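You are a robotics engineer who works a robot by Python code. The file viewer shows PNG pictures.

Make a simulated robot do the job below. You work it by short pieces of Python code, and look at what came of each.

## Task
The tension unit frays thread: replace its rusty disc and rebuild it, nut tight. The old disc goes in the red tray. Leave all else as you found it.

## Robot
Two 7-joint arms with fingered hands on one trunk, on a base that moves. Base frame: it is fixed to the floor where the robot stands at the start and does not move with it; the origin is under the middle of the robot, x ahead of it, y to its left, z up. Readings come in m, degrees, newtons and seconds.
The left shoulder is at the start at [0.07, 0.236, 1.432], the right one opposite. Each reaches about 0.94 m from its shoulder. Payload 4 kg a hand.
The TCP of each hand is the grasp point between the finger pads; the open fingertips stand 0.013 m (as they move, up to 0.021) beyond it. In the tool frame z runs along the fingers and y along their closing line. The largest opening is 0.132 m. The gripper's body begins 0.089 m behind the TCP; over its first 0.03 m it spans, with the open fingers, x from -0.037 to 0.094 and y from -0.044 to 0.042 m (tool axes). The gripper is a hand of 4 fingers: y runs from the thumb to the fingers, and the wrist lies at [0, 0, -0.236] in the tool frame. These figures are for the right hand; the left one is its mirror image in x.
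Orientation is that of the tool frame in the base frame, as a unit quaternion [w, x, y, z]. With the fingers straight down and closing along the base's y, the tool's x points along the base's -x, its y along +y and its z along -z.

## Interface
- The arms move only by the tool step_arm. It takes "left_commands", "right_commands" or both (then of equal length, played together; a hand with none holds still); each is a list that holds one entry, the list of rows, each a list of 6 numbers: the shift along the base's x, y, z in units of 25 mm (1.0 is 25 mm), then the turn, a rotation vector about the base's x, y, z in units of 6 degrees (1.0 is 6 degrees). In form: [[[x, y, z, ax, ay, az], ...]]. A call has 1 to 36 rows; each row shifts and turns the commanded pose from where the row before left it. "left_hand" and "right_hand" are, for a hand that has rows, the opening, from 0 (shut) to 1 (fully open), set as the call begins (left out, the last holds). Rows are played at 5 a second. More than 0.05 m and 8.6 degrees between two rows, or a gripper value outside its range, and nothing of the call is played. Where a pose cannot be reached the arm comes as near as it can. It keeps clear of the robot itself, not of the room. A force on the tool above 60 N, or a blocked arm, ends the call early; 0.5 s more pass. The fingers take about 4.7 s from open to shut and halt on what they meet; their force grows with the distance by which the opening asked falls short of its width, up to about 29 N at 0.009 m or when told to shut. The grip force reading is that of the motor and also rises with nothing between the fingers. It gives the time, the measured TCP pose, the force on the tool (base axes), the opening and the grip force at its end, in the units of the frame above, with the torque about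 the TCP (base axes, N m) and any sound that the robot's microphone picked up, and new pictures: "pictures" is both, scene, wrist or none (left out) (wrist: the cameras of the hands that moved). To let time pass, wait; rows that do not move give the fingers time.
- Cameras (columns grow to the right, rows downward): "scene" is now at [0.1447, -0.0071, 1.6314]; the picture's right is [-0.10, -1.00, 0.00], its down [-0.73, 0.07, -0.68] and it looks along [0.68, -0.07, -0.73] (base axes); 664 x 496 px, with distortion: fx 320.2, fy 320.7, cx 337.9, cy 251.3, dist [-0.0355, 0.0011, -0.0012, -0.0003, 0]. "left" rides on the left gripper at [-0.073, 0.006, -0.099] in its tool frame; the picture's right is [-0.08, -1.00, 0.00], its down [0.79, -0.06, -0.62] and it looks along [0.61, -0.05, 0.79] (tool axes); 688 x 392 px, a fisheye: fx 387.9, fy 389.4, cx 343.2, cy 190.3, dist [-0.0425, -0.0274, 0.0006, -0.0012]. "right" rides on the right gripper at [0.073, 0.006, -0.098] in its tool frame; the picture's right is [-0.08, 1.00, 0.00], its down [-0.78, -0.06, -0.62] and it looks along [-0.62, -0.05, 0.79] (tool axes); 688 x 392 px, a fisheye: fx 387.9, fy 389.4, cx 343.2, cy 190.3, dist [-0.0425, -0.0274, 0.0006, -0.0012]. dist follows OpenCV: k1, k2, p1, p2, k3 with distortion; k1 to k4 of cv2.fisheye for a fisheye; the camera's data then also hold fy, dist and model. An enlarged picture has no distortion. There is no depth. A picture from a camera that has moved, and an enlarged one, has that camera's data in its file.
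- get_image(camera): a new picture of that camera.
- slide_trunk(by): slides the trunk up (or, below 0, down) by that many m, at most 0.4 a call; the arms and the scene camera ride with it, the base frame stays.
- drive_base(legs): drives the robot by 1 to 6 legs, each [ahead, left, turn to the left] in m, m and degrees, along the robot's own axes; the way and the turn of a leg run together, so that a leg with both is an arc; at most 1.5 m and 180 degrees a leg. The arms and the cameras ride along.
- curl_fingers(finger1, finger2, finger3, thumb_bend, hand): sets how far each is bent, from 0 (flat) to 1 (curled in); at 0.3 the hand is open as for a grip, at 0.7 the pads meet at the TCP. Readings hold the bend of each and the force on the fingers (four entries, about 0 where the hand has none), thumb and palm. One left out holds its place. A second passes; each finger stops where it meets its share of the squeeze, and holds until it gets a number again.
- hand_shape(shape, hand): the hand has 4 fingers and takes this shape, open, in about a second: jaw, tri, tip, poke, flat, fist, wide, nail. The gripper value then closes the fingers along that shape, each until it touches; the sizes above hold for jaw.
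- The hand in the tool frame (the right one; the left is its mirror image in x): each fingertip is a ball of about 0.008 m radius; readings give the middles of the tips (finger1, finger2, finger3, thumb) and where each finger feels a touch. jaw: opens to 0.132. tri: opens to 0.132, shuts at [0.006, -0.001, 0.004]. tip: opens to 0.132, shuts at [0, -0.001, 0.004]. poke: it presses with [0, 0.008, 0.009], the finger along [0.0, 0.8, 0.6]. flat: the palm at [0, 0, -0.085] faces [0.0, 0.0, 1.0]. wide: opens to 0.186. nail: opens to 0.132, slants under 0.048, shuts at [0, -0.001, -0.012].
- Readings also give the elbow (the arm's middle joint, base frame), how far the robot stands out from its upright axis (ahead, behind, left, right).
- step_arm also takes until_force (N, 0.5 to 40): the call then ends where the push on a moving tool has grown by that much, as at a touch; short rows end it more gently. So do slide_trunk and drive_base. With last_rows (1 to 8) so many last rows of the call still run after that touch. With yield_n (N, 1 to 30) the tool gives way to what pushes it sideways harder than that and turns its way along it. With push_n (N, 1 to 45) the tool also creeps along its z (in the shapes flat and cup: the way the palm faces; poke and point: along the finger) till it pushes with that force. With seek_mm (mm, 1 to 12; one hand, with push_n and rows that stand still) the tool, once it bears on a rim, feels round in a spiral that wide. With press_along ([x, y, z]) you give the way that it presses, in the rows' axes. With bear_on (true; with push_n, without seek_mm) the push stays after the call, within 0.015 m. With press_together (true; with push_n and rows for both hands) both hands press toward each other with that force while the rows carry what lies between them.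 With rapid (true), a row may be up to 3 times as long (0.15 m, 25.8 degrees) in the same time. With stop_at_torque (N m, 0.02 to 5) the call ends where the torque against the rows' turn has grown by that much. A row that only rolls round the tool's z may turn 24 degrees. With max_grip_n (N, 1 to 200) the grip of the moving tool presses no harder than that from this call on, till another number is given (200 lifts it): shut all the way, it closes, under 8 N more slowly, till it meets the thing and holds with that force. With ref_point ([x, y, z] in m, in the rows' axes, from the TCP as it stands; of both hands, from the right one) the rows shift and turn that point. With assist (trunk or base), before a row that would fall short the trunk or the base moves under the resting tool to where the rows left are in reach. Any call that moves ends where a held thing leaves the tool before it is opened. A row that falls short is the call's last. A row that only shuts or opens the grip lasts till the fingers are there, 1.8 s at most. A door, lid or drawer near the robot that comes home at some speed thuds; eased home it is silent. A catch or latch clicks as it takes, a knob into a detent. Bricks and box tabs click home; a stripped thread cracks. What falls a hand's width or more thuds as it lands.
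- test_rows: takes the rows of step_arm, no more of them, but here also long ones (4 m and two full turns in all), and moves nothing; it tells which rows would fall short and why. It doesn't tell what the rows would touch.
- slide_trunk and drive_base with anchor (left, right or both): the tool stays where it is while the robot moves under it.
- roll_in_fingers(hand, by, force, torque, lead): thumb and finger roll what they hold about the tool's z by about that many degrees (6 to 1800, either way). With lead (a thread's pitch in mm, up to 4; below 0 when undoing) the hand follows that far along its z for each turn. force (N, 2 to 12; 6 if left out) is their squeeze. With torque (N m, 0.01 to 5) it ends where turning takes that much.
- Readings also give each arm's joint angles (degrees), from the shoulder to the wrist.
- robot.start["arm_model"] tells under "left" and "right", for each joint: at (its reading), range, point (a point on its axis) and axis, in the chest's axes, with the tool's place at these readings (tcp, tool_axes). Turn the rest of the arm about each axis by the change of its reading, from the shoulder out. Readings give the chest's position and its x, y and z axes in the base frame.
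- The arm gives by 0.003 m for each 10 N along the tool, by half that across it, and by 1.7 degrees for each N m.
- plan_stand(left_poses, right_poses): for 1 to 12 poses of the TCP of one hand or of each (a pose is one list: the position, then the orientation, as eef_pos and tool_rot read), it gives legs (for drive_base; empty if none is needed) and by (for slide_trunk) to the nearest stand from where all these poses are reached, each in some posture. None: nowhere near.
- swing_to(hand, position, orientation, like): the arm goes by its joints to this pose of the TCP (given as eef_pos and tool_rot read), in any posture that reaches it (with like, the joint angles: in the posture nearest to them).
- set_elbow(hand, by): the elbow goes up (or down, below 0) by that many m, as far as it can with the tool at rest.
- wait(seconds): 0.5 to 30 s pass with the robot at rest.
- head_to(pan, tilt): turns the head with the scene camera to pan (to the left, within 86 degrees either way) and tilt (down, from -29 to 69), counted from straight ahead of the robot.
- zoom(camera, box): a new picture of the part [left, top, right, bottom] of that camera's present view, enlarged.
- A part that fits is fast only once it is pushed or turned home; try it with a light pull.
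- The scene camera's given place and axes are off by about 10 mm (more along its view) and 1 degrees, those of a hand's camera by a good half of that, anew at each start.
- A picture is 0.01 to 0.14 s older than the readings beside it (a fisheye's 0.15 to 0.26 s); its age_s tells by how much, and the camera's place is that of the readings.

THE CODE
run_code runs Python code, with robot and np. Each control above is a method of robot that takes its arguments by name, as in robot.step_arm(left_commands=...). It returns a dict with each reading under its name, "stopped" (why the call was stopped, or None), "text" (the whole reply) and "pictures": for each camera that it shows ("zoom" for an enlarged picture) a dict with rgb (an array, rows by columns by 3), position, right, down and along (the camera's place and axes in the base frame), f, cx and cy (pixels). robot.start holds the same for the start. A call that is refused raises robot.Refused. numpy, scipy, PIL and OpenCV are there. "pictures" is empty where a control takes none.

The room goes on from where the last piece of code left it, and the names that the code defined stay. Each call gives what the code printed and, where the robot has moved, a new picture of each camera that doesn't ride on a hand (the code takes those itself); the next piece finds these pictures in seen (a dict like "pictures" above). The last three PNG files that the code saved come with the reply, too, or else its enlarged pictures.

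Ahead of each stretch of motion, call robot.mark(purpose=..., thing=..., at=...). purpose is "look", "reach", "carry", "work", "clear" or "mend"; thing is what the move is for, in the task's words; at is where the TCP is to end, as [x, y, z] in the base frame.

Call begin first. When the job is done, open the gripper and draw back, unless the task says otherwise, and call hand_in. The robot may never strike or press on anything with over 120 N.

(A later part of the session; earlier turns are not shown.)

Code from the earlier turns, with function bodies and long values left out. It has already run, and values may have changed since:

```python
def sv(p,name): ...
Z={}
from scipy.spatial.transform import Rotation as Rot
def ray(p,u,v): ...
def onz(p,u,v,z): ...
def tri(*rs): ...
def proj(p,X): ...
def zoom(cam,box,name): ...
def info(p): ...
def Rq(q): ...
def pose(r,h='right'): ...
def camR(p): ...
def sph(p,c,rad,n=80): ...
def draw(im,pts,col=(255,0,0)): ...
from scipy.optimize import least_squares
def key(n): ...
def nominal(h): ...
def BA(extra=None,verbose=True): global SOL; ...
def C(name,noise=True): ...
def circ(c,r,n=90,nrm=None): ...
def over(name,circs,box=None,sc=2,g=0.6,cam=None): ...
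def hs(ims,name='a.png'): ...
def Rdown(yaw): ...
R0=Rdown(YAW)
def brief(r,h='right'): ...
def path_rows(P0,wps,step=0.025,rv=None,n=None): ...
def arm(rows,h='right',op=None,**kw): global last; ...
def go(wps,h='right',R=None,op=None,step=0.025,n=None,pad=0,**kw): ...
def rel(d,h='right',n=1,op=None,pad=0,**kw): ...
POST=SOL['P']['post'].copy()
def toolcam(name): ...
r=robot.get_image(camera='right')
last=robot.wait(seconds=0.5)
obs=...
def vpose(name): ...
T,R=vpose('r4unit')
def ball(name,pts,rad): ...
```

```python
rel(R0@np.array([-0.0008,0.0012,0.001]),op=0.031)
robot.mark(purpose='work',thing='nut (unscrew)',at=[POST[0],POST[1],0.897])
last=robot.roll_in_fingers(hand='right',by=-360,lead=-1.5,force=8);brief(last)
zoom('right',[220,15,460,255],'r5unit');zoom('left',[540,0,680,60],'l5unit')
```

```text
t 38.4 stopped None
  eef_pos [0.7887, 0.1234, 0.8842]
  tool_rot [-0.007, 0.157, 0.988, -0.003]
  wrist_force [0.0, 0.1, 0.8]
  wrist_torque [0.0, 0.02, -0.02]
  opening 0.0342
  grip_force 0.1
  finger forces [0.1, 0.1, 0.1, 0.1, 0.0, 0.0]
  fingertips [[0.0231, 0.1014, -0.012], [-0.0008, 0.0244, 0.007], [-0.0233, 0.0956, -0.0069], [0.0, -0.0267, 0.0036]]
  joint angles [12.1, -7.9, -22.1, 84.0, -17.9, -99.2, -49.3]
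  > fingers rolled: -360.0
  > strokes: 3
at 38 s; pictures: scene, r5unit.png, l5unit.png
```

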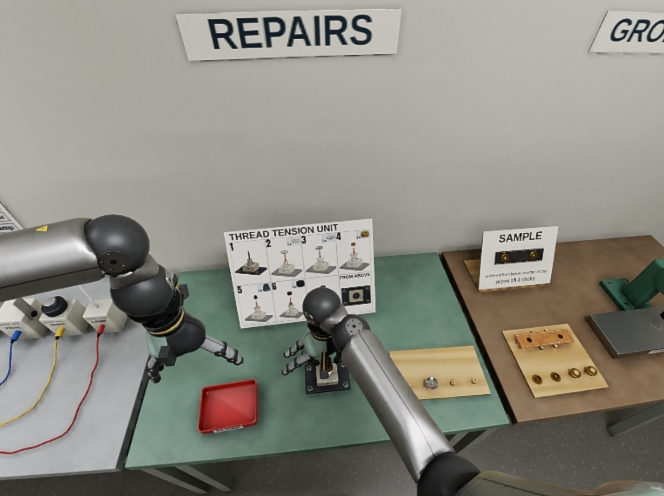

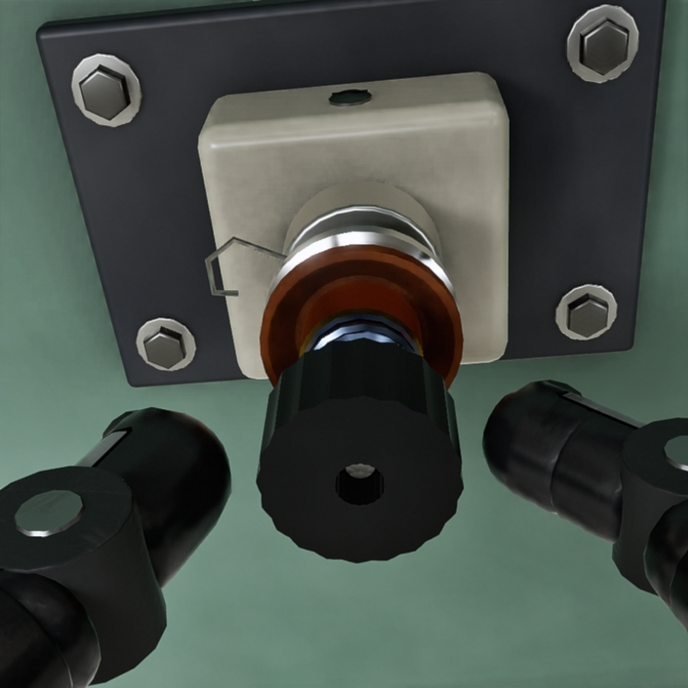

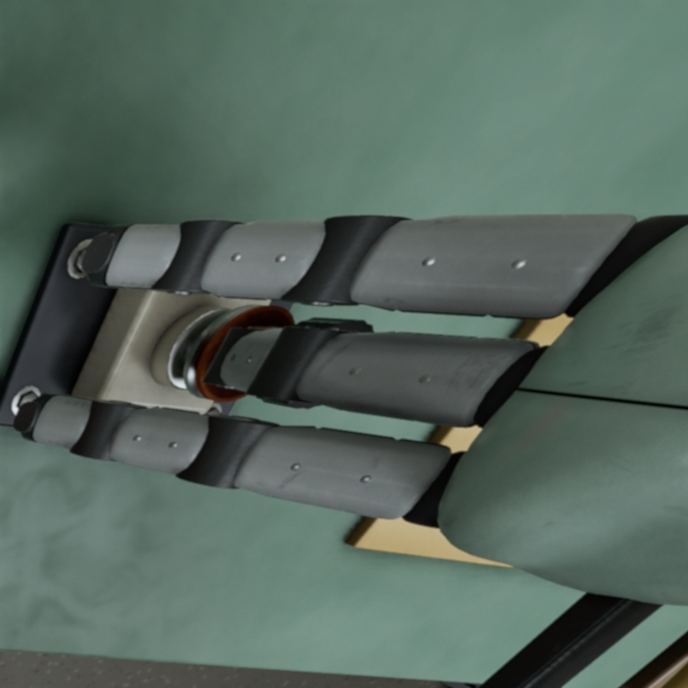

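```python
def pnp(name,pts):
    k=key(name)
    def f(x):
        SOL['N'][k]=x;p=C(name)
        return np.r_[np.ravel([proj(p,SOL['P'][n])-uv for n,uv in pts.items()]),x/np.array([.0006]*3+[.002]*3)]
    s=least_squares(f,np.zeros(6),x_scale=.001);print('pnp',s.x,'res',f(s.x)[:-6].round(1))
    T,R=vpose(name);print('TCP',T,'tilt',np.degrees(Rot.from_matrix(R@R0.T).as_rotvec()));return T,R
def onaxis(name,u,v,c=None):
    c=POST if c is None else c
    return tri(ray(C(name),u,v),(np.array(c),np.array([0,0,1.])))
POST=SOL['P']['post'].copy()
T,R=pnp('r5unit',dict(bNR=(103.5,95),bFR=(163.5,350.5),bFL=(589,318),bNL=(606,46)))
print(onaxis('r5unit',359.5,484.5))
zoom('right',[270,110,410,250],'r5nut')
```

```text
pnp [-0.0014 -0.0002 -0.0001 -0.0004  0.0031 -0.0009] res [-0.3 -0.7 -0.1  0.4 -0.  -0.2  0.  -0. ]
TCP [0.7886 0.1222 0.8855] tilt [-0.173   0.9365  0.2204]
(array([0.7878, 0.1229, 0.8885]), [3.6896703344431904e-05, 3.689670334437775e-05])
at 38 s; pictures: r5nut.png
```

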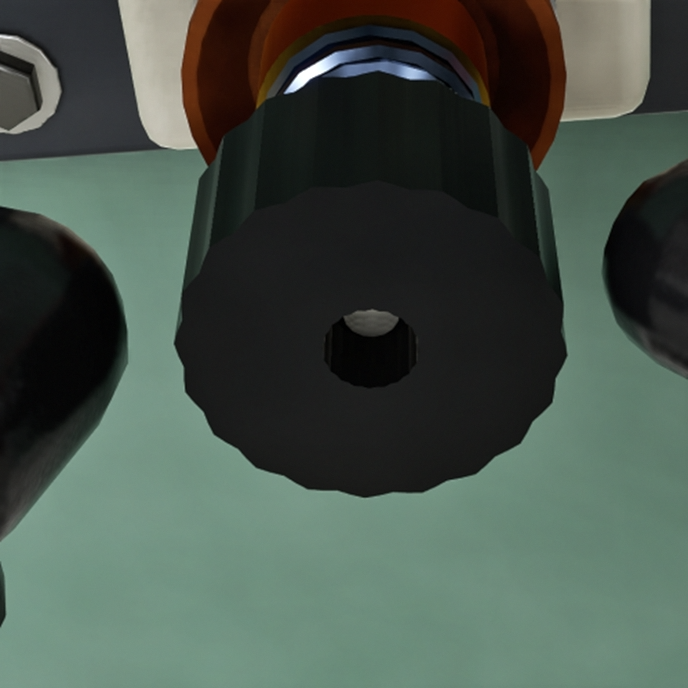

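```python
last=robot.roll_in_fingers(hand='right',by=-1080,lead=-1.25,force=8);brief(last)
zoom('right',[220,15,460,255],'r6unit');zoom('right',[270,110,410,250],'r6nut')
```

```text
t 104.1 stopped None
  eef_pos [0.7908, 0.1237, 0.8867]
  tool_rot [0.0, 0.322, 0.947, -0.002]
  wrist_force [0.3, 0.2, -0.7]
  wrist_torque [-0.02, -0.02, -0.04]
  opening 0.0302
  grip_force 0.1
  finger forces [0.0, 0.0, 0.1, 0.0, 0.0, 0.0]
  fingertips [[0.023, 0.1008, -0.0111], [-0.0008, 0.0243, 0.0053], [-0.0232, 0.0988, -0.0087], [-0.0005, -0.0245, 0.0042]]
  joint angles [11.7, -7.9, -21.7, 84.8, -19.7, -99.1, -28.4]
  > fingers rolled: -880.0
  > strokes: 6
at 104 s; pictures: scene, r6unit.png, r6nut.png
```

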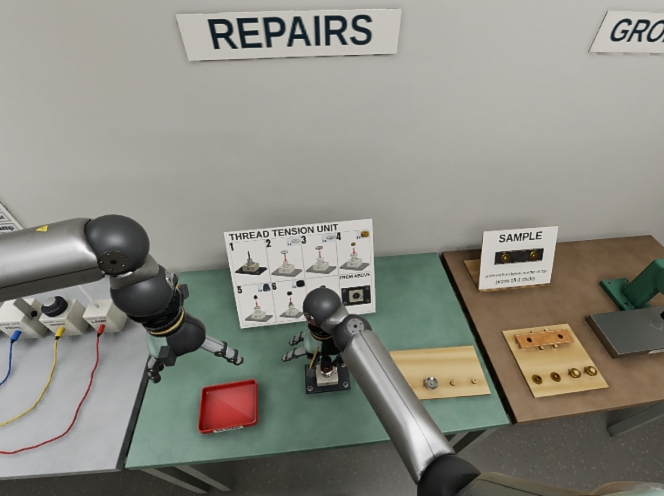

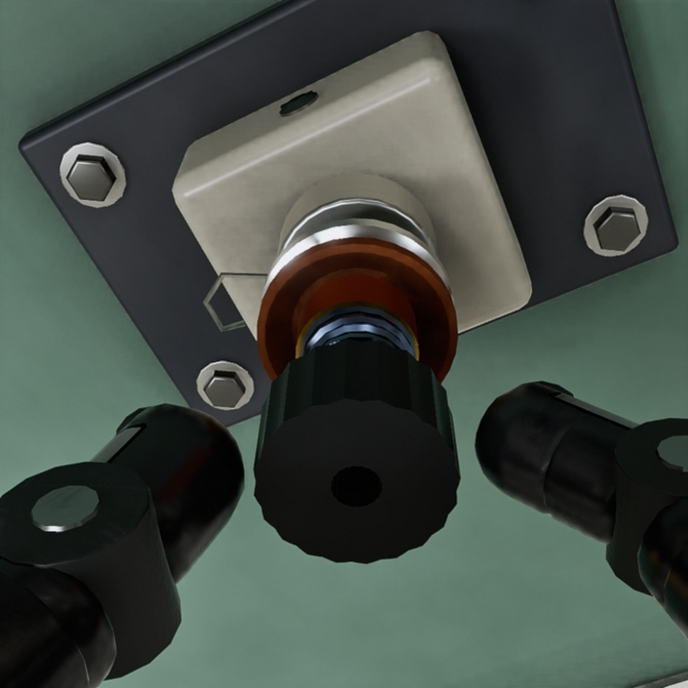

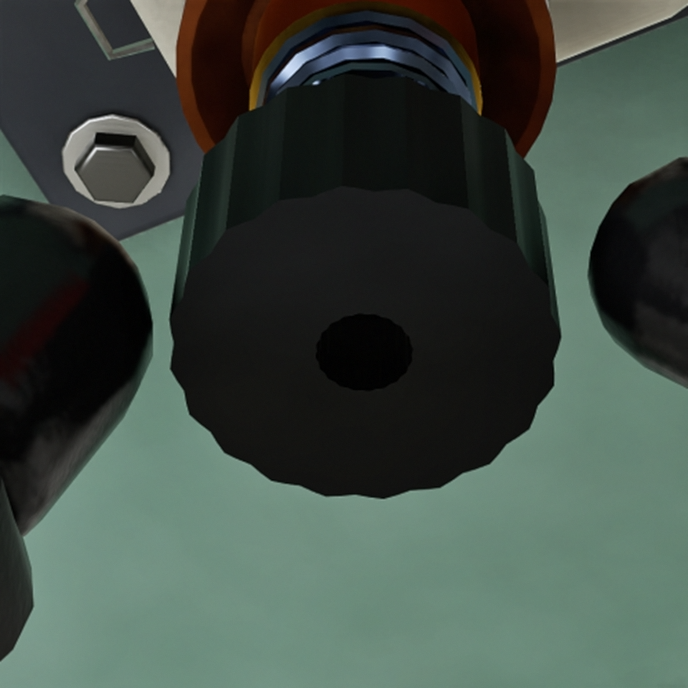

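```python
print(last['text'])
def pnp(name,pts,sp=.003):
    k=key(name)
    def f(x):
        SOL['N'][k]=x;p=C(name)
        return np.r_[np.ravel([proj(p,SOL['P'][n])-uv for n,uv in pts.items()]),x/np.array([sp]*3+[.002]*3)]
    s=least_squares(f,np.zeros(6),x_scale=.001);print('pnp',s.x,'res',f(s.x)[:-6].round(1))
    T,R=vpose(name);print('TCP',T,'tilt',np.degrees(Rot.from_matrix(R@R0.T).as_rotvec()));return T,R
T,R=pnp('r5unit',dict(bNR=(103.5,95),bFR=(163.5,350.5),bFL=(589,318),bNL=(606,46)))
print(onaxis('r5unit',359.5,484.5))
T,R=pnp('r6unit',dict(bNR=(89.5,180),bFR=(223,391.5),bFL=(620,230.5)))
n_,e=onaxis('r6unit',356.5,486);print(n_,e,R.T@(n_-T))
```

```text
time: 104.1
left_eef_pos: [0.8084, 0.3784, 1.0612]
left_tool_rot: [-0.001, 0.159, 0.987, -0.001]
left_wrist_force: [-0.4, 0.3, 1.8]
left_mean force: [-0.07, 0.02, 0.01]
left_wrist_torque: [-0.02, 0.0, -0.02]
left_opening: 0.1318
left_grip_force: 0.2
left_shape: jaw
left_bend: [0.3, 0.3, 0.3, 0.3]
left_finger forces: [0.1, 0.0, 0.0, 0.0, 0.1, 0.1]
left_fingertips: [[-0.0227, 0.0733, 0.0052], [-0.0004, 0.0741, 0.0055], [0.0238, 0.074, 0.0053], [-0.0002, -0.0761, 0.0035]]
left_joint angles: [90.0, 51.2, -101.0, 121.9, -80.6, -5.8, -109.7]
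left_elbow: [0.7779, 0.6555, 1.4249]
right_eef_pos: [0.7908, 0.1237, 0.8867]
right_tool_rot: [0.0, 0.322, 0.947, -0.002]
right_wrist_force: [0.3, 0.2, -0.7]
right_mean force: [0.36, 0.03, -0.15]
right_wrist_torque: [-0.02, -0.02, -0.04]
right_opening: 0.0302
right_grip_force: 0.1
right_shape: tip
right_bend: [0.03, 0.6, 0.04, 0.61]
right_finger forces: [0.0, 0.0, 0.1, 0.0, 0.0, 0.0]
right_fingertips: [[0.023, 0.1008, -0.0111], [-0.0008, 0.0243, 0.0053], [-0.0232, 0.0988, -0.0087], [-0.0005, -0.0245, 0.0042]]
right_joint angles: [11.7, -7.9, -21.7, 84.8, -19.7, -99.1, -28.4]
right_elbow: [0.4374, 0.0686, 1.1011]
trunk travel left (down, up): [-0.911, 0.029]
robot x, y, heading: [0.3299, 0.2896, -18.1]
stands out: [0.554, 0.288, 0.56, 0.299]
chest position: [0.3362, 0.2907, 1.4324]
chest axes: [[0.9491, -0.3149, -0.0031], [0.3149, 0.9491, -0.0012], [0.0033, 0.0002, 1.0]]
head pan, tilt: [-5.7, 46.7]
fingers rolled: -880.0
strokes: 6
pnp [-0.0021 -0.0003 -0.0002 -0.0001  0.0002 -0.0005] res [-0.1 -0.4  0.1  0.3 -0.2 -0.3  0.1  0.4]
TCP [0.7883 0.1221 0.8856] tilt [-0.151   0.7702  0.2461]
(array([0.7877, 0.1228, 0.8882]), [5.15796629033896e-05, 5.157966290339203e-05])
pnp [-0.0011 -0.001   0.     -0.0002 -0.0001 -0.0002] res [-0.1 -0.6  0.5  0.6 -0.3  0.1]
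TCP [0.7885 0.1224 0.8873] tilt [ -0.2082   0.1293 -19.2693]
[0.7878 0.1229 0.8902] [6.807520648769718e-05, 6.807520648747298e-05] [ 0.0009 -0.     -0.0029]
at 104 s; pictures: none, as the robot has not moved
```

```python
last=robot.roll_in_fingers(hand='right',by=-1800,lead=-1.0,force=6);brief(last)
zoom('right',[220,15,460,255],'r7unit');zoom('left',[540,0,680,60],'l7unit')
```

```text
t 131.2 stopped it has come off its thread and is still held
  eef_pos [0.788, 0.1225, 0.893]
  tool_rot [0.0, 0.48, 0.877, 0.002]
  wrist_force [0.4, -0.3, 0.6]
  wrist_torque [0.02, -0.01, -0.01]
  opening 0.0219
  grip_force 5.7
  finger forces [0.0, 5.8, 0.1, 0.0, 5.8, 0.0]
  fingertips [[0.0225, 0.0798, 0.0031], [0.0001, 0.0187, 0.0056], [-0.0228, 0.0867, -0.0004], [-0.0002, -0.0201, 0.0029]]
  joint angles [11.2, -7.4, -23.2, 86.6, -12.4, -99.8, -14.5]
  > right_touch: [-, [-0.0001, 0.013, 0.005], -, [-0.0002, -0.0132, 0.0037]]
  > fingers rolled: -340.0
  > strokes: 3
  > stopped: it has come off its thread and is still held
at 131 s; pictures: scene, r7unit.png, l7unit.png
```

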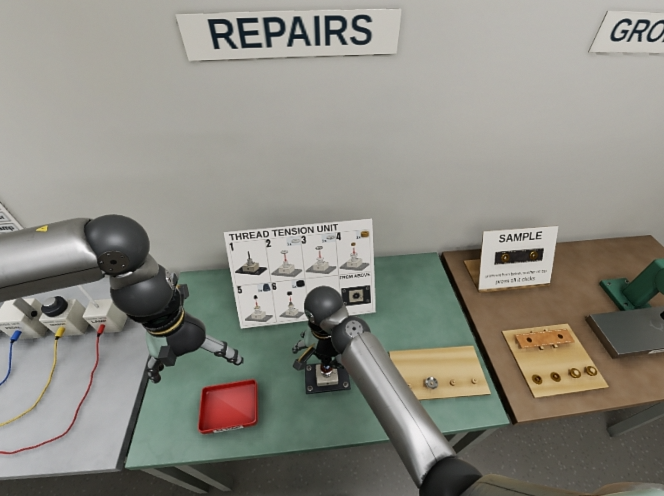

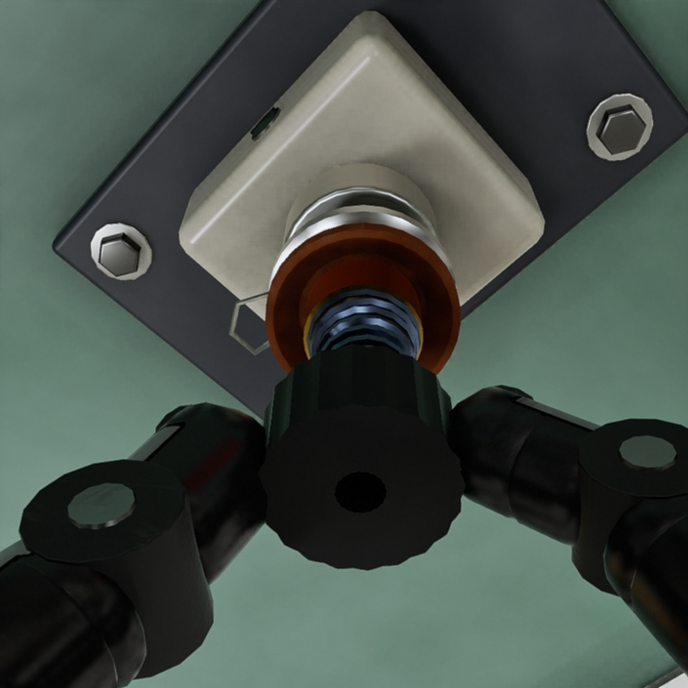

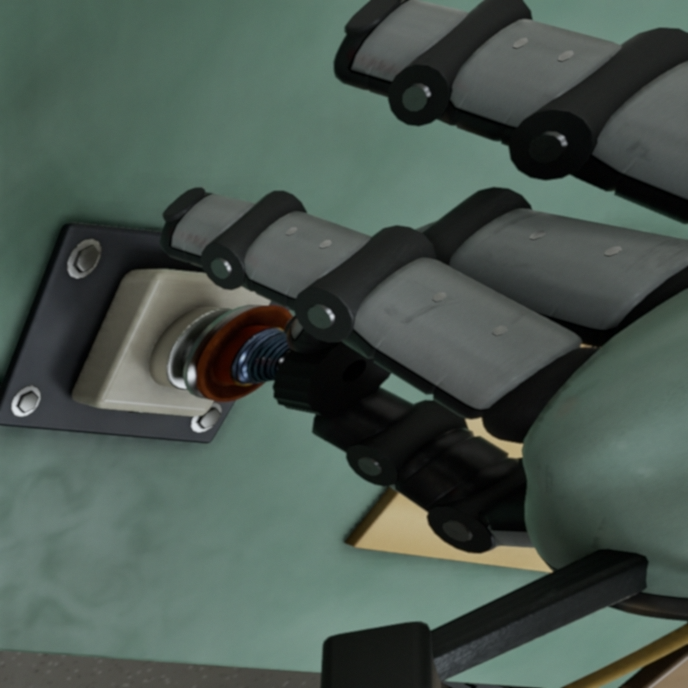

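```python
YAW=np.radians(-57.4);R0=Rdown(YAW);YT=R0[:,1];XT=R0[:,0]
P4=SOL['P']['p4']
robot.mark(purpose='carry',thing='nut',at=[P4[0],P4[1],0.811])
T,R=pose(last)
rows=[[0,0,0.2,0,0,0],[0,0,0.35,0,0,0],[0,0,0.45,0,0,0]]
T1=T+[0,0,0.025];E=np.array([P4[0],P4[1],0.853])
M=T1+(E-T1)*0.4;M[2]=0.918
rows+=path_rows(T1,[M,E],step=0.04,rv=Rot.from_matrix(R0@R.T).as_rotvec())+[[0]*6]*2
brief(arm(rows))
zoom('right',[220,15,460,255],'r8a');zoom('right',[285,40,400,155],'r8peg');zoom('right',[270,110,410,250],'r8nut')
```

```text
t 135.8 stopped None
  eef_pos [0.6102, -0.2279, 0.8523]
  tool_rot [-0.001, 0.48, 0.877, 0.0]
  wrist_force [-0.2, 0.0, -0.5]
  wrist_torque [0.0, 0.01, 0.0]
  opening 0.0214
  grip_force 28.5
  finger forces [0.0, 27.4, 0.1, 0.0, 27.3, 0.0]
  fingertips [[0.0231, 0.0763, 0.0045], [-0.0001, 0.0184, 0.0051], [-0.0235, 0.078, 0.0036], [0.0002, -0.0175, 0.0024]]
  joint angles [1.7, -1.1, 30.6, 94.8, -17.4, -96.0, -64.3]
  > right_touch: [-, [0.0003, 0.0127, 0.0044], -, [0.0007, -0.0123, 0.003]]
  > right joints allow a turn about the tool's z of: [310.0, -150.0]
at 136 s; pictures: scene, r8a.png, r8peg.png, r8nut.png
```

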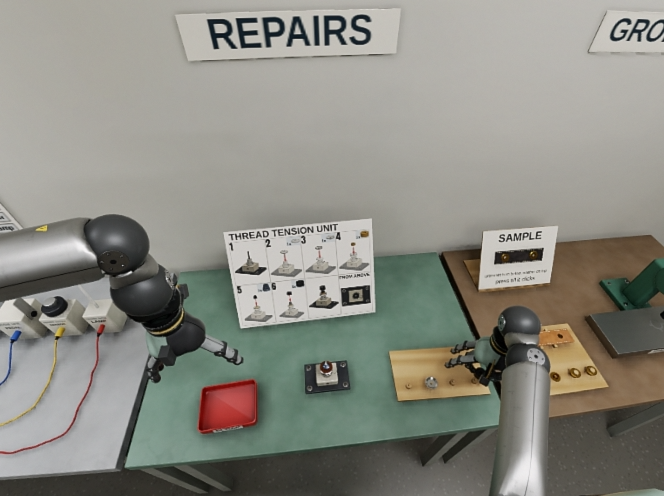

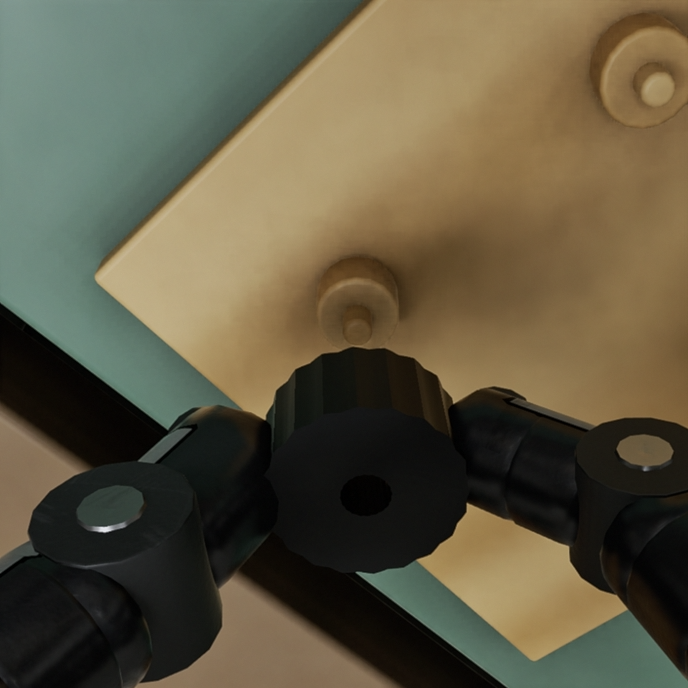

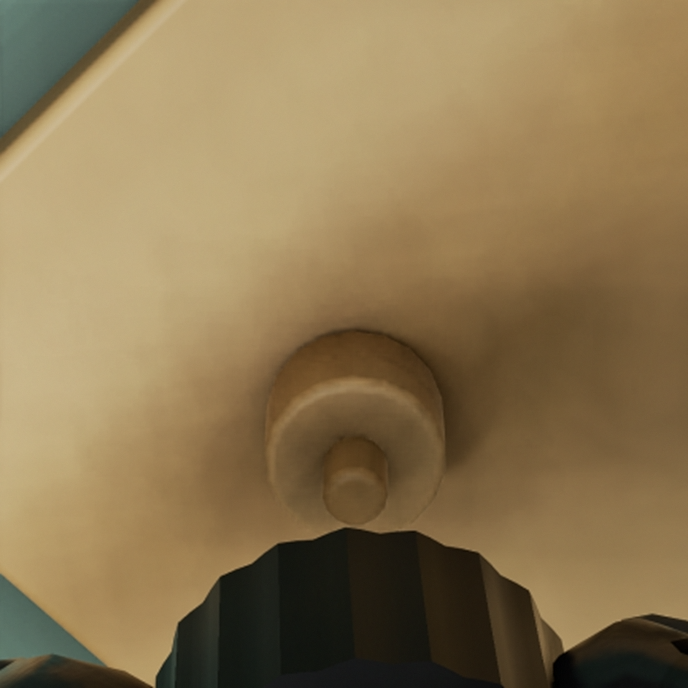

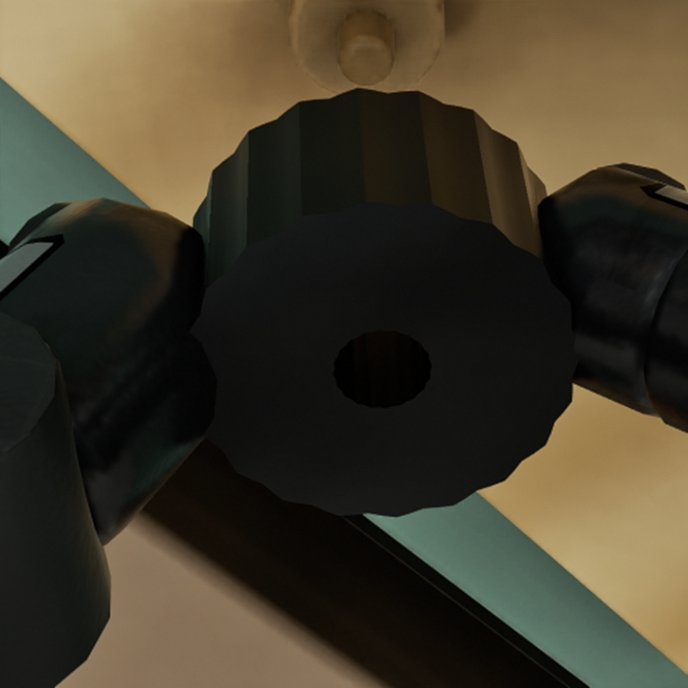

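```python
from scipy.ndimage import map_coordinates,gaussian_filter
def frame(nrm):
    nrm=np.array(nrm,float);nrm/=np.linalg.norm(nrm);a=np.cross([0,1.,0],nrm);a/=np.linalg.norm(a);return a,np.cross(nrm,a),nrm
def fitpart(name,c0,circs,free=(),tilt0=(0,0),tilt_sd=0.1,z_sd=0.003,win=(8,5,3),cam=None,show=True,sc=1,box=None):
    # circs: [dz,r,[(a0,a1),..]] in the frame of cam (tool frame: angle 0 is the side nearest the right camera)
    p=cam or toolcam(name);L=gaussian_filter(np.log(np.array(p['rgb'],float)+12),(1,1,0))
    x=np.r_[c0,tilt0,[circs[i][j] for i,j in free]];x0=x.copy()
    def pts(x):
        cs=[list(c) for c in circs]
        for (i,j),v in zip(free,x[5:]): cs[i][j]=v
        a,b,n=frame([x[3],x[4],1]);P=[];N=[]
        for dz,r,arcs in cs:
            t=np.radians(np.concatenate([np.arange(a0,a1,3.) for a0,a1 in arcs]))[:,None]
            q=lambda t:proj(p,x[:3]+dz*n+r*(np.cos(t)*a+np.sin(t)*b))
            P.append(q(t));d=q(t+.01)-q(t-.01);d/=np.linalg.norm(d,axis=1)[:,None];N.append(np.c_[d[:,1],-d[:,0]])
        return np.vstack(P),np.vstack(N),cs,n
    for w in win:
        P,N,_,_=pts(x);s=np.arange(-w,w+.01,.25)
        S=P[:,None]+s[None,:,None]*N[:,None]
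        g=0
        for ch in range(3):
            f=lambda Q:map_coordinates(L[...,ch],[Q[...,1],Q[...,0]],order=1,mode='nearest')
            g=g+(f(S+.7*N[:,None])-f(S-.7*N[:,None]))**2
        E=P+s[g.argmax(1)][:,None]*N
        def res(x):
            return np.r_[((pts(x)[0]-E)*N).sum(1)/2,(x[3:5]-x0[3:5])/tilt_sd,(x[2]-x0[2])/z_sd]
        x=least_squares(res,x,x_scale=np.r_[[.001]*3,.05,.05,[.001]*len(free)],loss='soft_l1',f_scale=0.5).x
    P,N,cs,n=pts(x)
    print(name,'c mm',(x[:3]*1000).round(2),'tilt deg',np.degrees(x[3:5]).round(1),'free',(x[5:]*1000).round(2),'med px',np.median(np.abs(((P-E)*N).sum(1))).round(2))
    im=over(name,[(x[:3]+dz*n,r,n) for dz,r,_ in cs],sc=sc,cam=p,box=box,g=0.5)
    return x,im
ALL=[(0,360)]
ims=[]
for n,u in [('r4nut','r4unit'),('r6nut','r6unit')]:
    T,R=vpose(u);c0=R.T@(np.r_[POST[:2],0.887 if n=='r4nut' else 0.8902]-T);print(c0)
    x,im=fitpart(n,c0,[[0,.0132,ALL],[0,.0032,[(60,300)]],[.015,.0132,[(-60,60)]]],free=[(0,1),(1,1),(2,0)],tilt_sd=1e-4,z_sd=1e-5);ims.append(im)
hs(ims)
```

```text
[-0.0007  0.0012 -0.0011]
r4nut c mm [-0.86  1.33 -1.07] tilt deg [ 0. -0.] free [13.39  3.26 15.48] med px 1.31
[ 0.0009 -0.0001 -0.0029]
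r6nut c mm [ 0.81 -0.01 -2.85] tilt deg [0. 0.] free [13.32  3.31 15.89] med px 0.78
at 136 s; pictures: a.png
```

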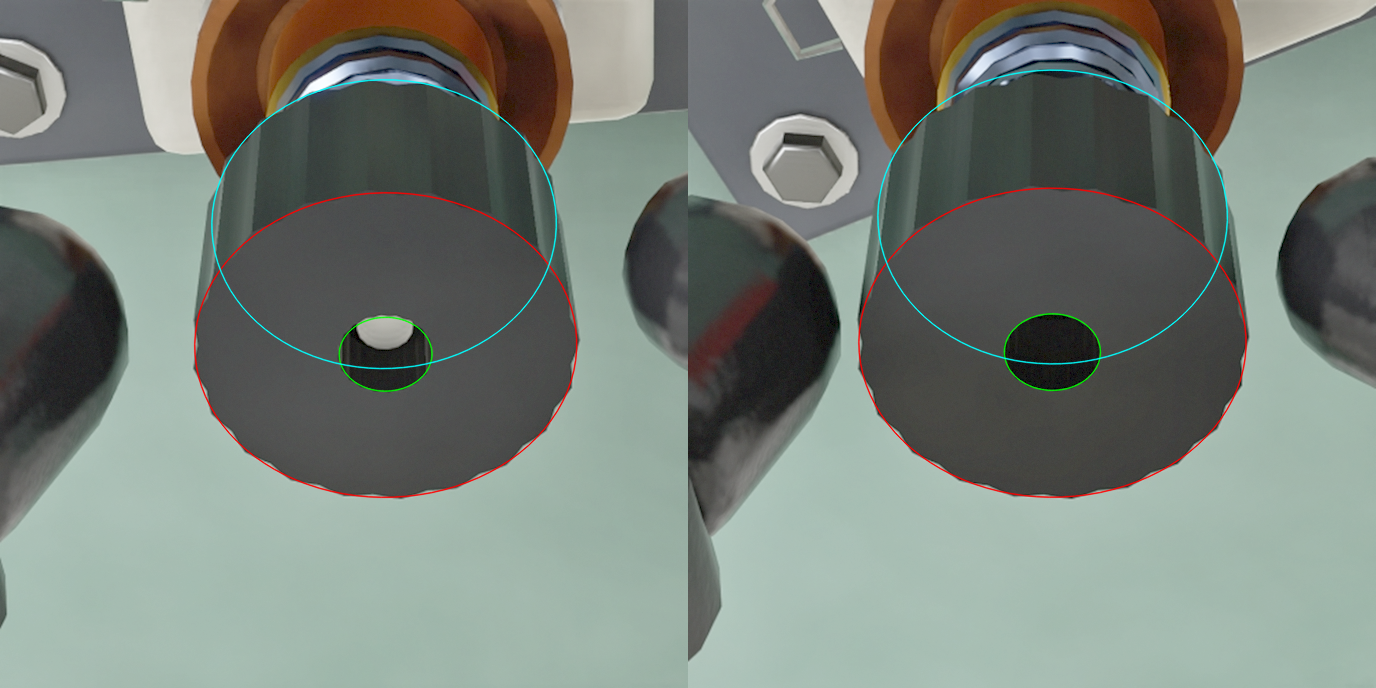

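```python
NUT=[[0,.01335,[(-70,70),(110,240)]],[0,.0033,ALL],[.0155,.01335,[(-60,60)]]]
c0=onz(toolcam('r8nut'),382.5,369,-0.0035)
xn,im1=fitpart('r8nut',c0,NUT)
obs+=[('p4','r8peg',355,497),('p3','r8a',656.5,89),('c3','r8a',95,277)]
BA()
T,R=vpose('r8peg');print(T,R.T@(SOL['P']['p4']-T))
c0=R.T@(SOL['P']['p4']-T)
xp,im2=fitpart('r8peg',c0,[[0,.0023,[(90,270)]],[.0065,.007,[(80,130),(230,280)]],[.0065,.0023,[(-80,80)]],[.016,.007,[(-70,70)]]],free=[(0,1),(1,0),(1,1),(2,0),(3,0),(3,1)],tilt_sd=1e-4,z_sd=1e-5)
hs([im1,im2])
zoom('left',[540,0,655,50],'l8unit');zoom('scene',[300,352,356,396],'s8unit')
```

```text
r8nut c mm [-0.02  1.15 -3.85] tilt deg [-1.1 -2.3] free [] med px 0.75
bNR l1unit [1.9048 0.1395]
p1 r0board [-0.1757  3.0274]
cost 43.37922681267159 150
[[ 0.0001  0.0007 -0.0086 -0.0096 -0.0067  0.0094]
 [-0.0001 -0.0009  0.0127  0.0004  0.0072 -0.0006]
 [ 0.0028 -0.0084 -0.0179  0.0051 -0.0004  0.0011]] [[0.0004 0.0004 0.0004 0.0022 0.0019 0.0014]
 [0.0005 0.0005 0.0004 0.0031 0.0028 0.0019]
 [0.0021 0.0023 0.0015 0.0029 0.0025 0.0019]] [0.0079 0.0095] [ 0.0008 -0.0008 -0.      0.0001 -0.0005  0.0006]
bFL [0.8295 0.1601 0.7936] [0.0005 0.0004 0.0007]
bFR [0.8001 0.0692 0.7936] [0.0005 0.0004 0.0007]
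bNL [0.7765 0.1774 0.7936] [0.0005 0.0004 0.0007]
bNR [0.7471 0.0864 0.7935] [0.0004 0.0003 0.0007]
c1 [ 0.6531 -0.0194  0.7877] [0.0006 0.0005 0.001 ]
c3 [ 0.5664 -0.2514  0.7886] [0.0005 0.0008 0.0011]
nut [0.7882 0.1232 0.8865] [0.0004 0.0003 0.0006]
p1 [ 0.673  -0.0634  0.8047] [0.0005 0.0004 0.0008]
p2 [ 0.6522 -0.1195  0.8048] [0.0005 0.0005 0.0008]
p3 [ 0.631  -0.1755  0.8047] [0.0005 0.0005 0.0008]
p4 [ 0.6104 -0.2313  0.8047] [0.0005 0.0006 0.0008]
post [0.788  0.1231 0.8839] [0.0005 0.0003 0.0008]
{'l1': array([-0.    ,  0.0001,  0.    , -0.0002, -0.    ,  0.0005]), 'r0': array([-0.    , -0.    ,  0.    ,  0.0003, -0.0011, -0.0001]), 'r1': array([ 0.0001, -0.0002, -0.0005,  0.0005,  0.    , -0.0004]), 'r2': array([-0.0002,  0.0003, -0.0002,  0.0012,  0.0013,  0.0008]), 'r4': array([ 0.0002, -0.0001,  0.0003, -0.0017, -0.0003, -0.0002]), 'r8': array([-0.0001,  0.    ,  0.0003, -0.001 ,  0.0006, -0.0004]), 's0': array([ 0.    ,  0.    , -0.    ,  0.0005, -0.001 ,  0.0005]), 's1': array([-0.    ,  0.    ,  0.0001,  0.0001,  0.0001, -0.0007]), 's2': array([-0.    , -0.    , -0.    , -0.0003,  0.0008,  0.0002])}
[ 0.6089 -0.2283  0.8512] [-0.0034 -0.0003  0.0465]
r8peg c mm [-3.63 -0.27 46.48] tilt deg [-0.  0.] free [ 2.38  7.73  7.4   6.59 15.85  7.29] med px 0.97
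at 136 s; pictures: a.png, l8unit.png, s8unit.png
```

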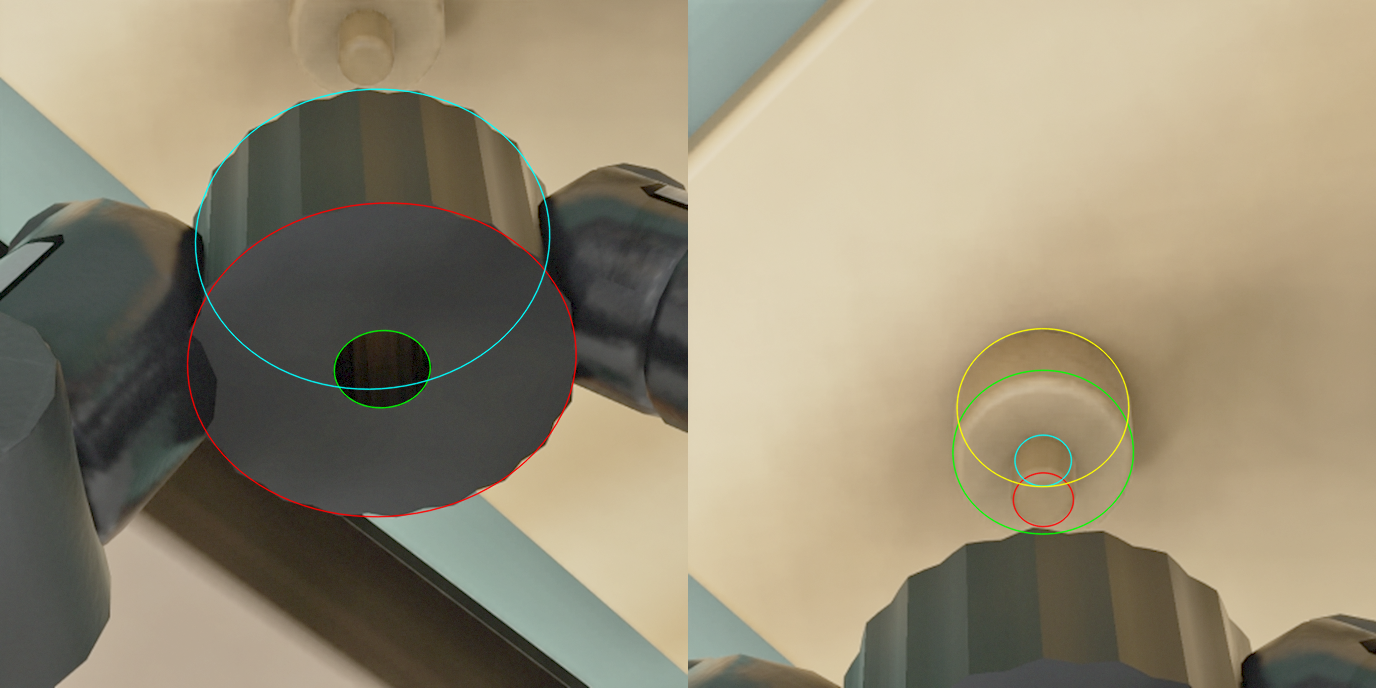

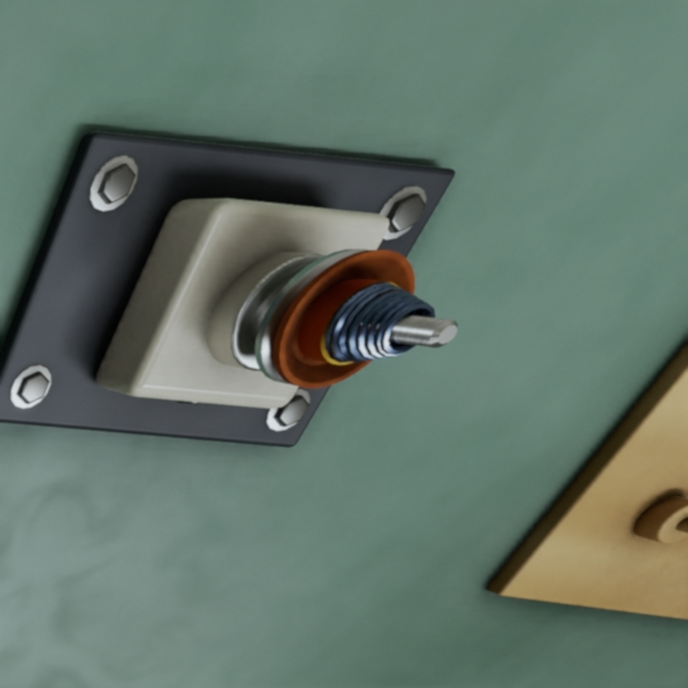

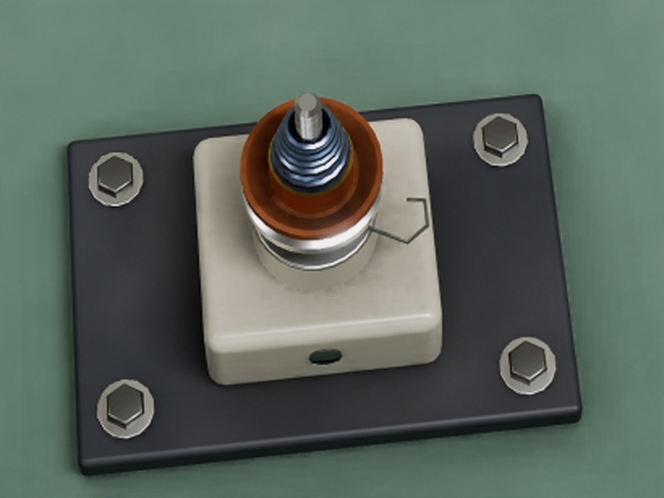

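```python
xn,im1=fitpart('r8nut',xn[:3],NUT)
def bottom(x,h): return x[:3]+h*frame([x[3],x[4],1])[2]
T,R=vpose('r8peg')
d=SOL['P']['p4']-(T+R@bottom(xn,.0155));print(d)
rows=path_rows(np.zeros(3),[[d[0],d[1],d[2]*0.6],d+[0,0,0.002]],n=4)
brief(arm(rows))
brief(rel([0,0,-0.0115],n=8,until_force=3))
zoom('right',[220,15,460,255],'r9a');zoom('scene',[445,355,505,400],'s9a')
```

```text
r8nut c mm [-0.01  1.02 -3.85] tilt deg [-1.2 -2.2] free [] med px 0.74
[ 0.001  -0.003  -0.0348]
t 137.1 stopped None
  eef_pos [0.611, -0.2322, 0.8201]
  tool_rot [-0.001, 0.48, 0.877, 0.0]
  wrist_force [-0.3, 0.7, 0.5]
  wrist_torque [-0.02, -0.01, -0.03]
  opening 0.0214
  grip_force 29.1
  finger forces [0.0, 27.4, 0.1, 0.0, 27.4, 0.0]
  fingertips [[0.0231, 0.0763, 0.0045], [-0.0001, 0.0184, 0.0051], [-0.0235, 0.078, 0.0036], [0.0002, -0.0175, 0.0024]]
  joint angles [1.7, 0.7, 29.4, 88.8, -17.0, -90.7, -63.4]
  > right_touch: [-, [0.0002, 0.0133, 0.0049], -, [0.0003, -0.0121, 0.0029]]
  > right joints allow a turn about the tool's z of: [330.0, -170.0]
t 138.9 stopped None
  eef_pos [0.6107, -0.2326, 0.81]
  tool_rot [-0.001, 0.48, 0.877, 0.0]
  wrist_force [0.2, -0.3, 2.6]
  wrist_torque [-0.01, -0.04, 0.0]
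  opening 0.0212
  grip_force 28.7
  finger forces [0.0, 27.7, 0.0, 0.0, 28.1, 0.0]
  fingertips [[0.0231, 0.0763, 0.0045], [-0.0001, 0.0184, 0.0051], [-0.0235, 0.078, 0.0036], [0.0006, -0.0176, 0.0027]]
  joint angles [1.6, 1.2, 28.8, 87.0, -16.8, -88.9, -63.0]
  > right_touch: [-, [0.0008, 0.0134, 0.0046], -, [-0.0002, -0.0126, 0.0032]]
  > right joints allow a turn about the tool's z of: [320.0, -210.0]
at 139 s; pictures: scene, r9a.png, s9a.png
```

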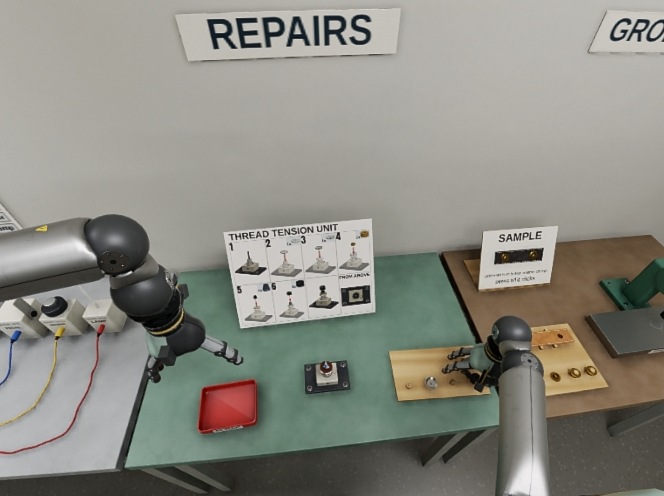

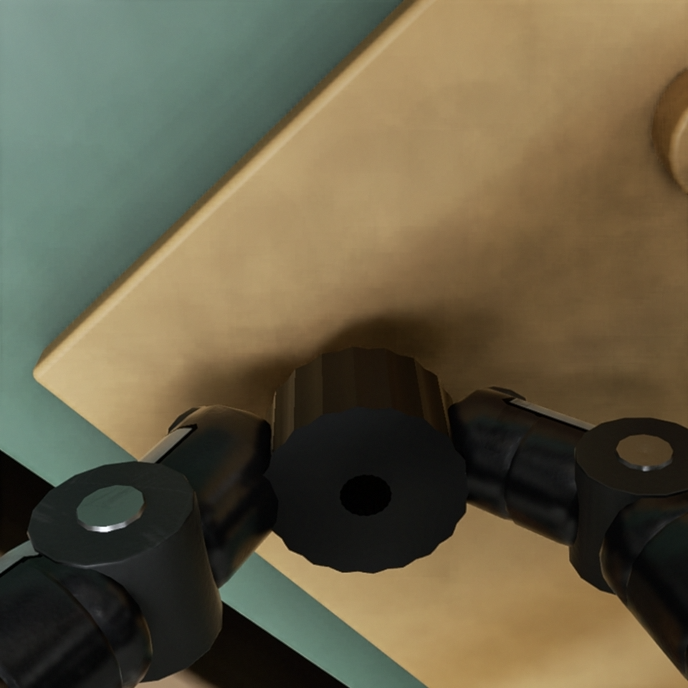

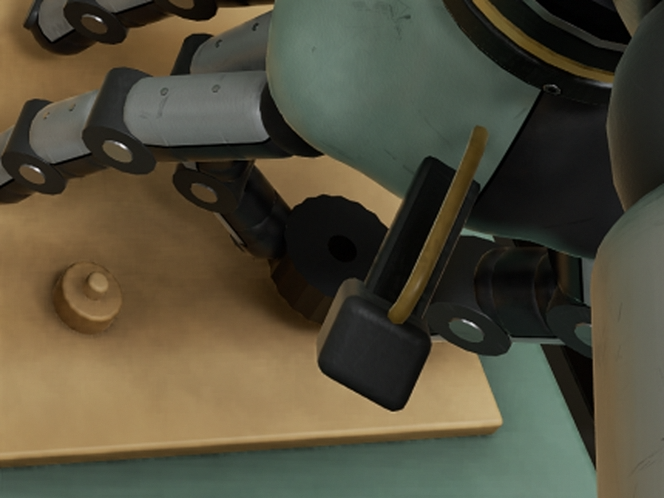

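```python
POST=SOL['P']['post'].copy()
obs+=[('bNR','l8unit',291,410),('bFR','l8unit',409,213),('bFL','l8unit',120.5,183),('bNL','l8unit',36,387.5),('post','l8unit',448,334),
('bNR','s8unit',528,358.5),('bFR','s8unit',500,132.5),('bFL','s8unit',115,173),('bNL','s8unit',124.5,403),('post','s8unit',307,103)]
BA(verbose=False);POST=SOL['P']['post'].copy();print(POST)
x,y,zt=POST
cs=[([x,y,zt],0.002),([x,y,0.8715],0.0053),([x,y,0.857],0.0088),([x,y,0.8555],0.0098),([x,y,0.849],0.0162),([x,y,0.846],0.0098)]
hs([over('l8unit',cs,[240,230,480,410],3.5),over('s8unit',cs,[220,80,400,280],3.5)])
hs([over('l8unit',[],[240,230,480,410],3.5),over('s8unit',[],[220,80,400,280],3.5)],'b.png')
```

```text
p1 r0board [-0.1812  3.0331]
bNR l8unit [2.0581 0.2223]
[0.7885 0.1229 0.8831]
at 139 s; pictures: a.png, b.png
```

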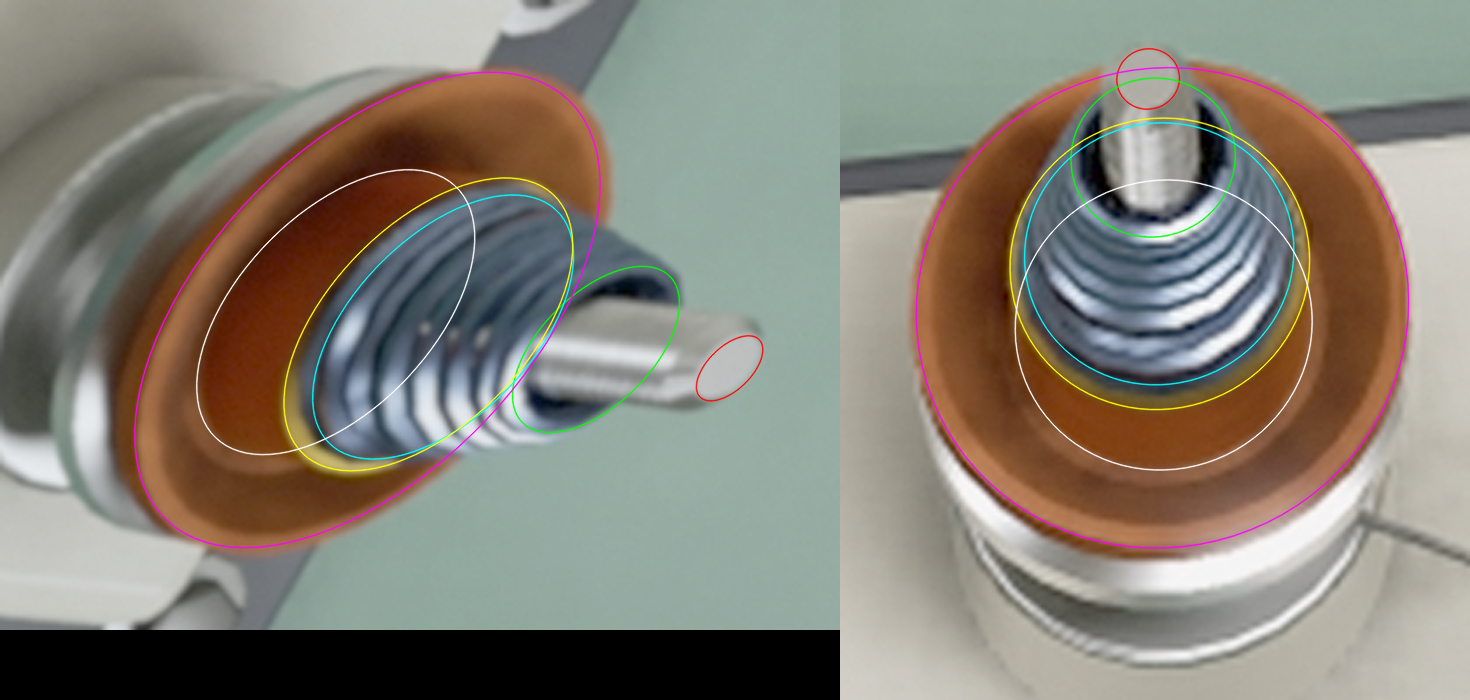

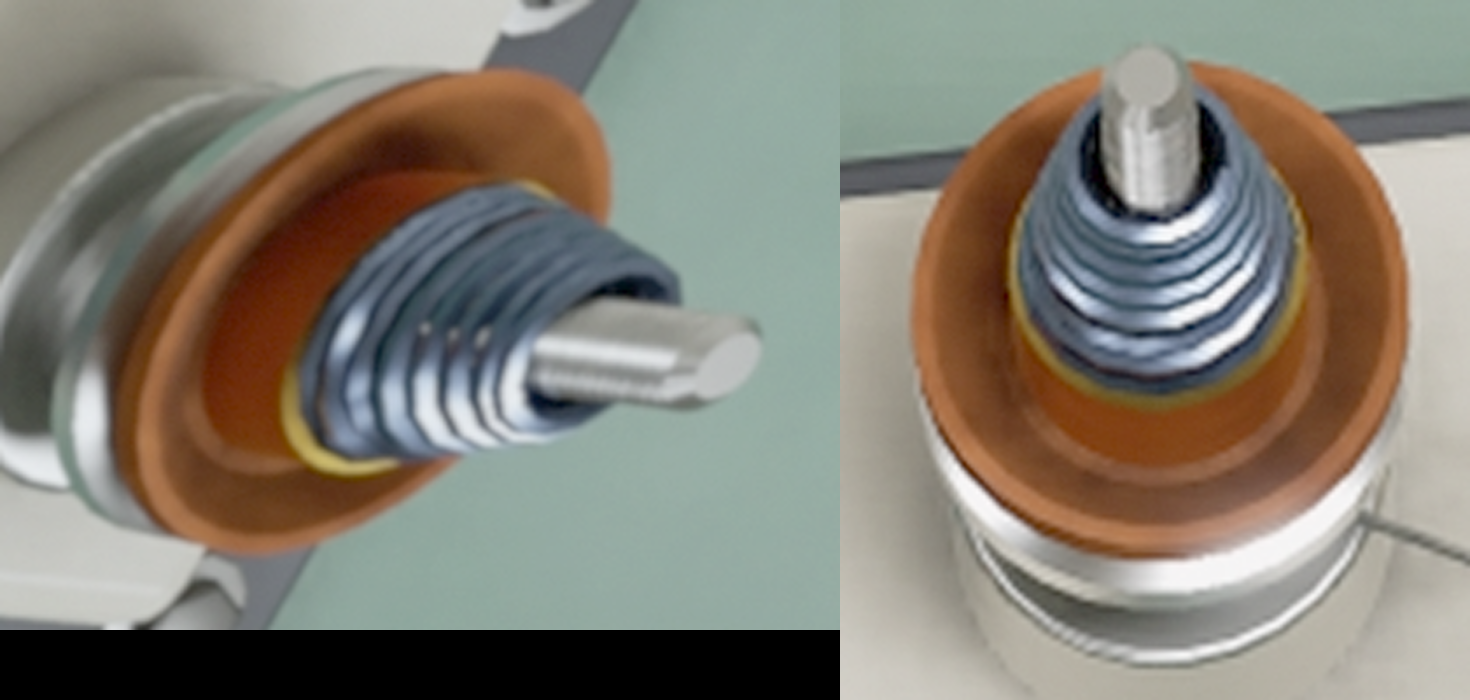

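```python
from scipy.interpolate import BSpline
def smooth(pts,n=60):
    pts=np.array(pts,float);k=2;m=len(pts)
    t=np.r_[[0]*k,np.linspace(0,1,m-k+1),[1]*k]
    return list(BSpline(t,pts,k)(np.linspace(0,1,n)))[1:]
def at(p,z): return np.array([p[0],p[1],z])
def to_post(zend,zc=0.912,lift=0.035,off=np.zeros(3),**kw):
    T,R=pose(last);E=at(POST+off,zend)
    return go(smooth([T,T+[0,0,lift*0.6],T+[0,0,lift*1.4],at(T+(E-T)*0.35,zc),at(T+(E-T)*0.85,zc),at(E,zc),E]),R=R0,step=0.038,pad=2,**kw)
robot.mark(purpose='clear',thing='nut',at=[0.6107,-0.2326,0.845])
arm([[0]*6],op=0.035)
robot.mark(purpose='reach',thing='spring',at=[POST[0],POST[1],0.869])
brief(to_post(0.888))
zoom('right',[220,15,460,255],'r10a');zoom('scene',[445,355,505,400],'s10a');zoom('right',[285,70,400,185],'r10b')
```

```text
t 144.9 stopped None
  eef_pos [0.7882, 0.1207, 0.8886]
  tool_rot [-0.001, 0.48, 0.877, 0.0]
  wrist_force [-0.1, 0.2, 0.1]
  wrist_torque [0.01, -0.02, -0.03]
  opening 0.037
  grip_force 0.0
  finger forces [0.1, 0.0, 0.1, 0.0, 0.0, 0.0]
  fingertips [[0.0218, 0.1026, -0.0112], [-0.0006, 0.0265, 0.0056], [-0.0226, 0.1007, -0.0095], [-0.0005, -0.0268, 0.0034]]
  joint angles [11.5, -6.9, -24.3, 85.7, -9.0, -98.9, -16.9]
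  > right joints allow a turn about the tool's z of: [260.0, -30.0]
at 145 s; pictures: scene, r10a.png, s10a.png, r10b.png
```

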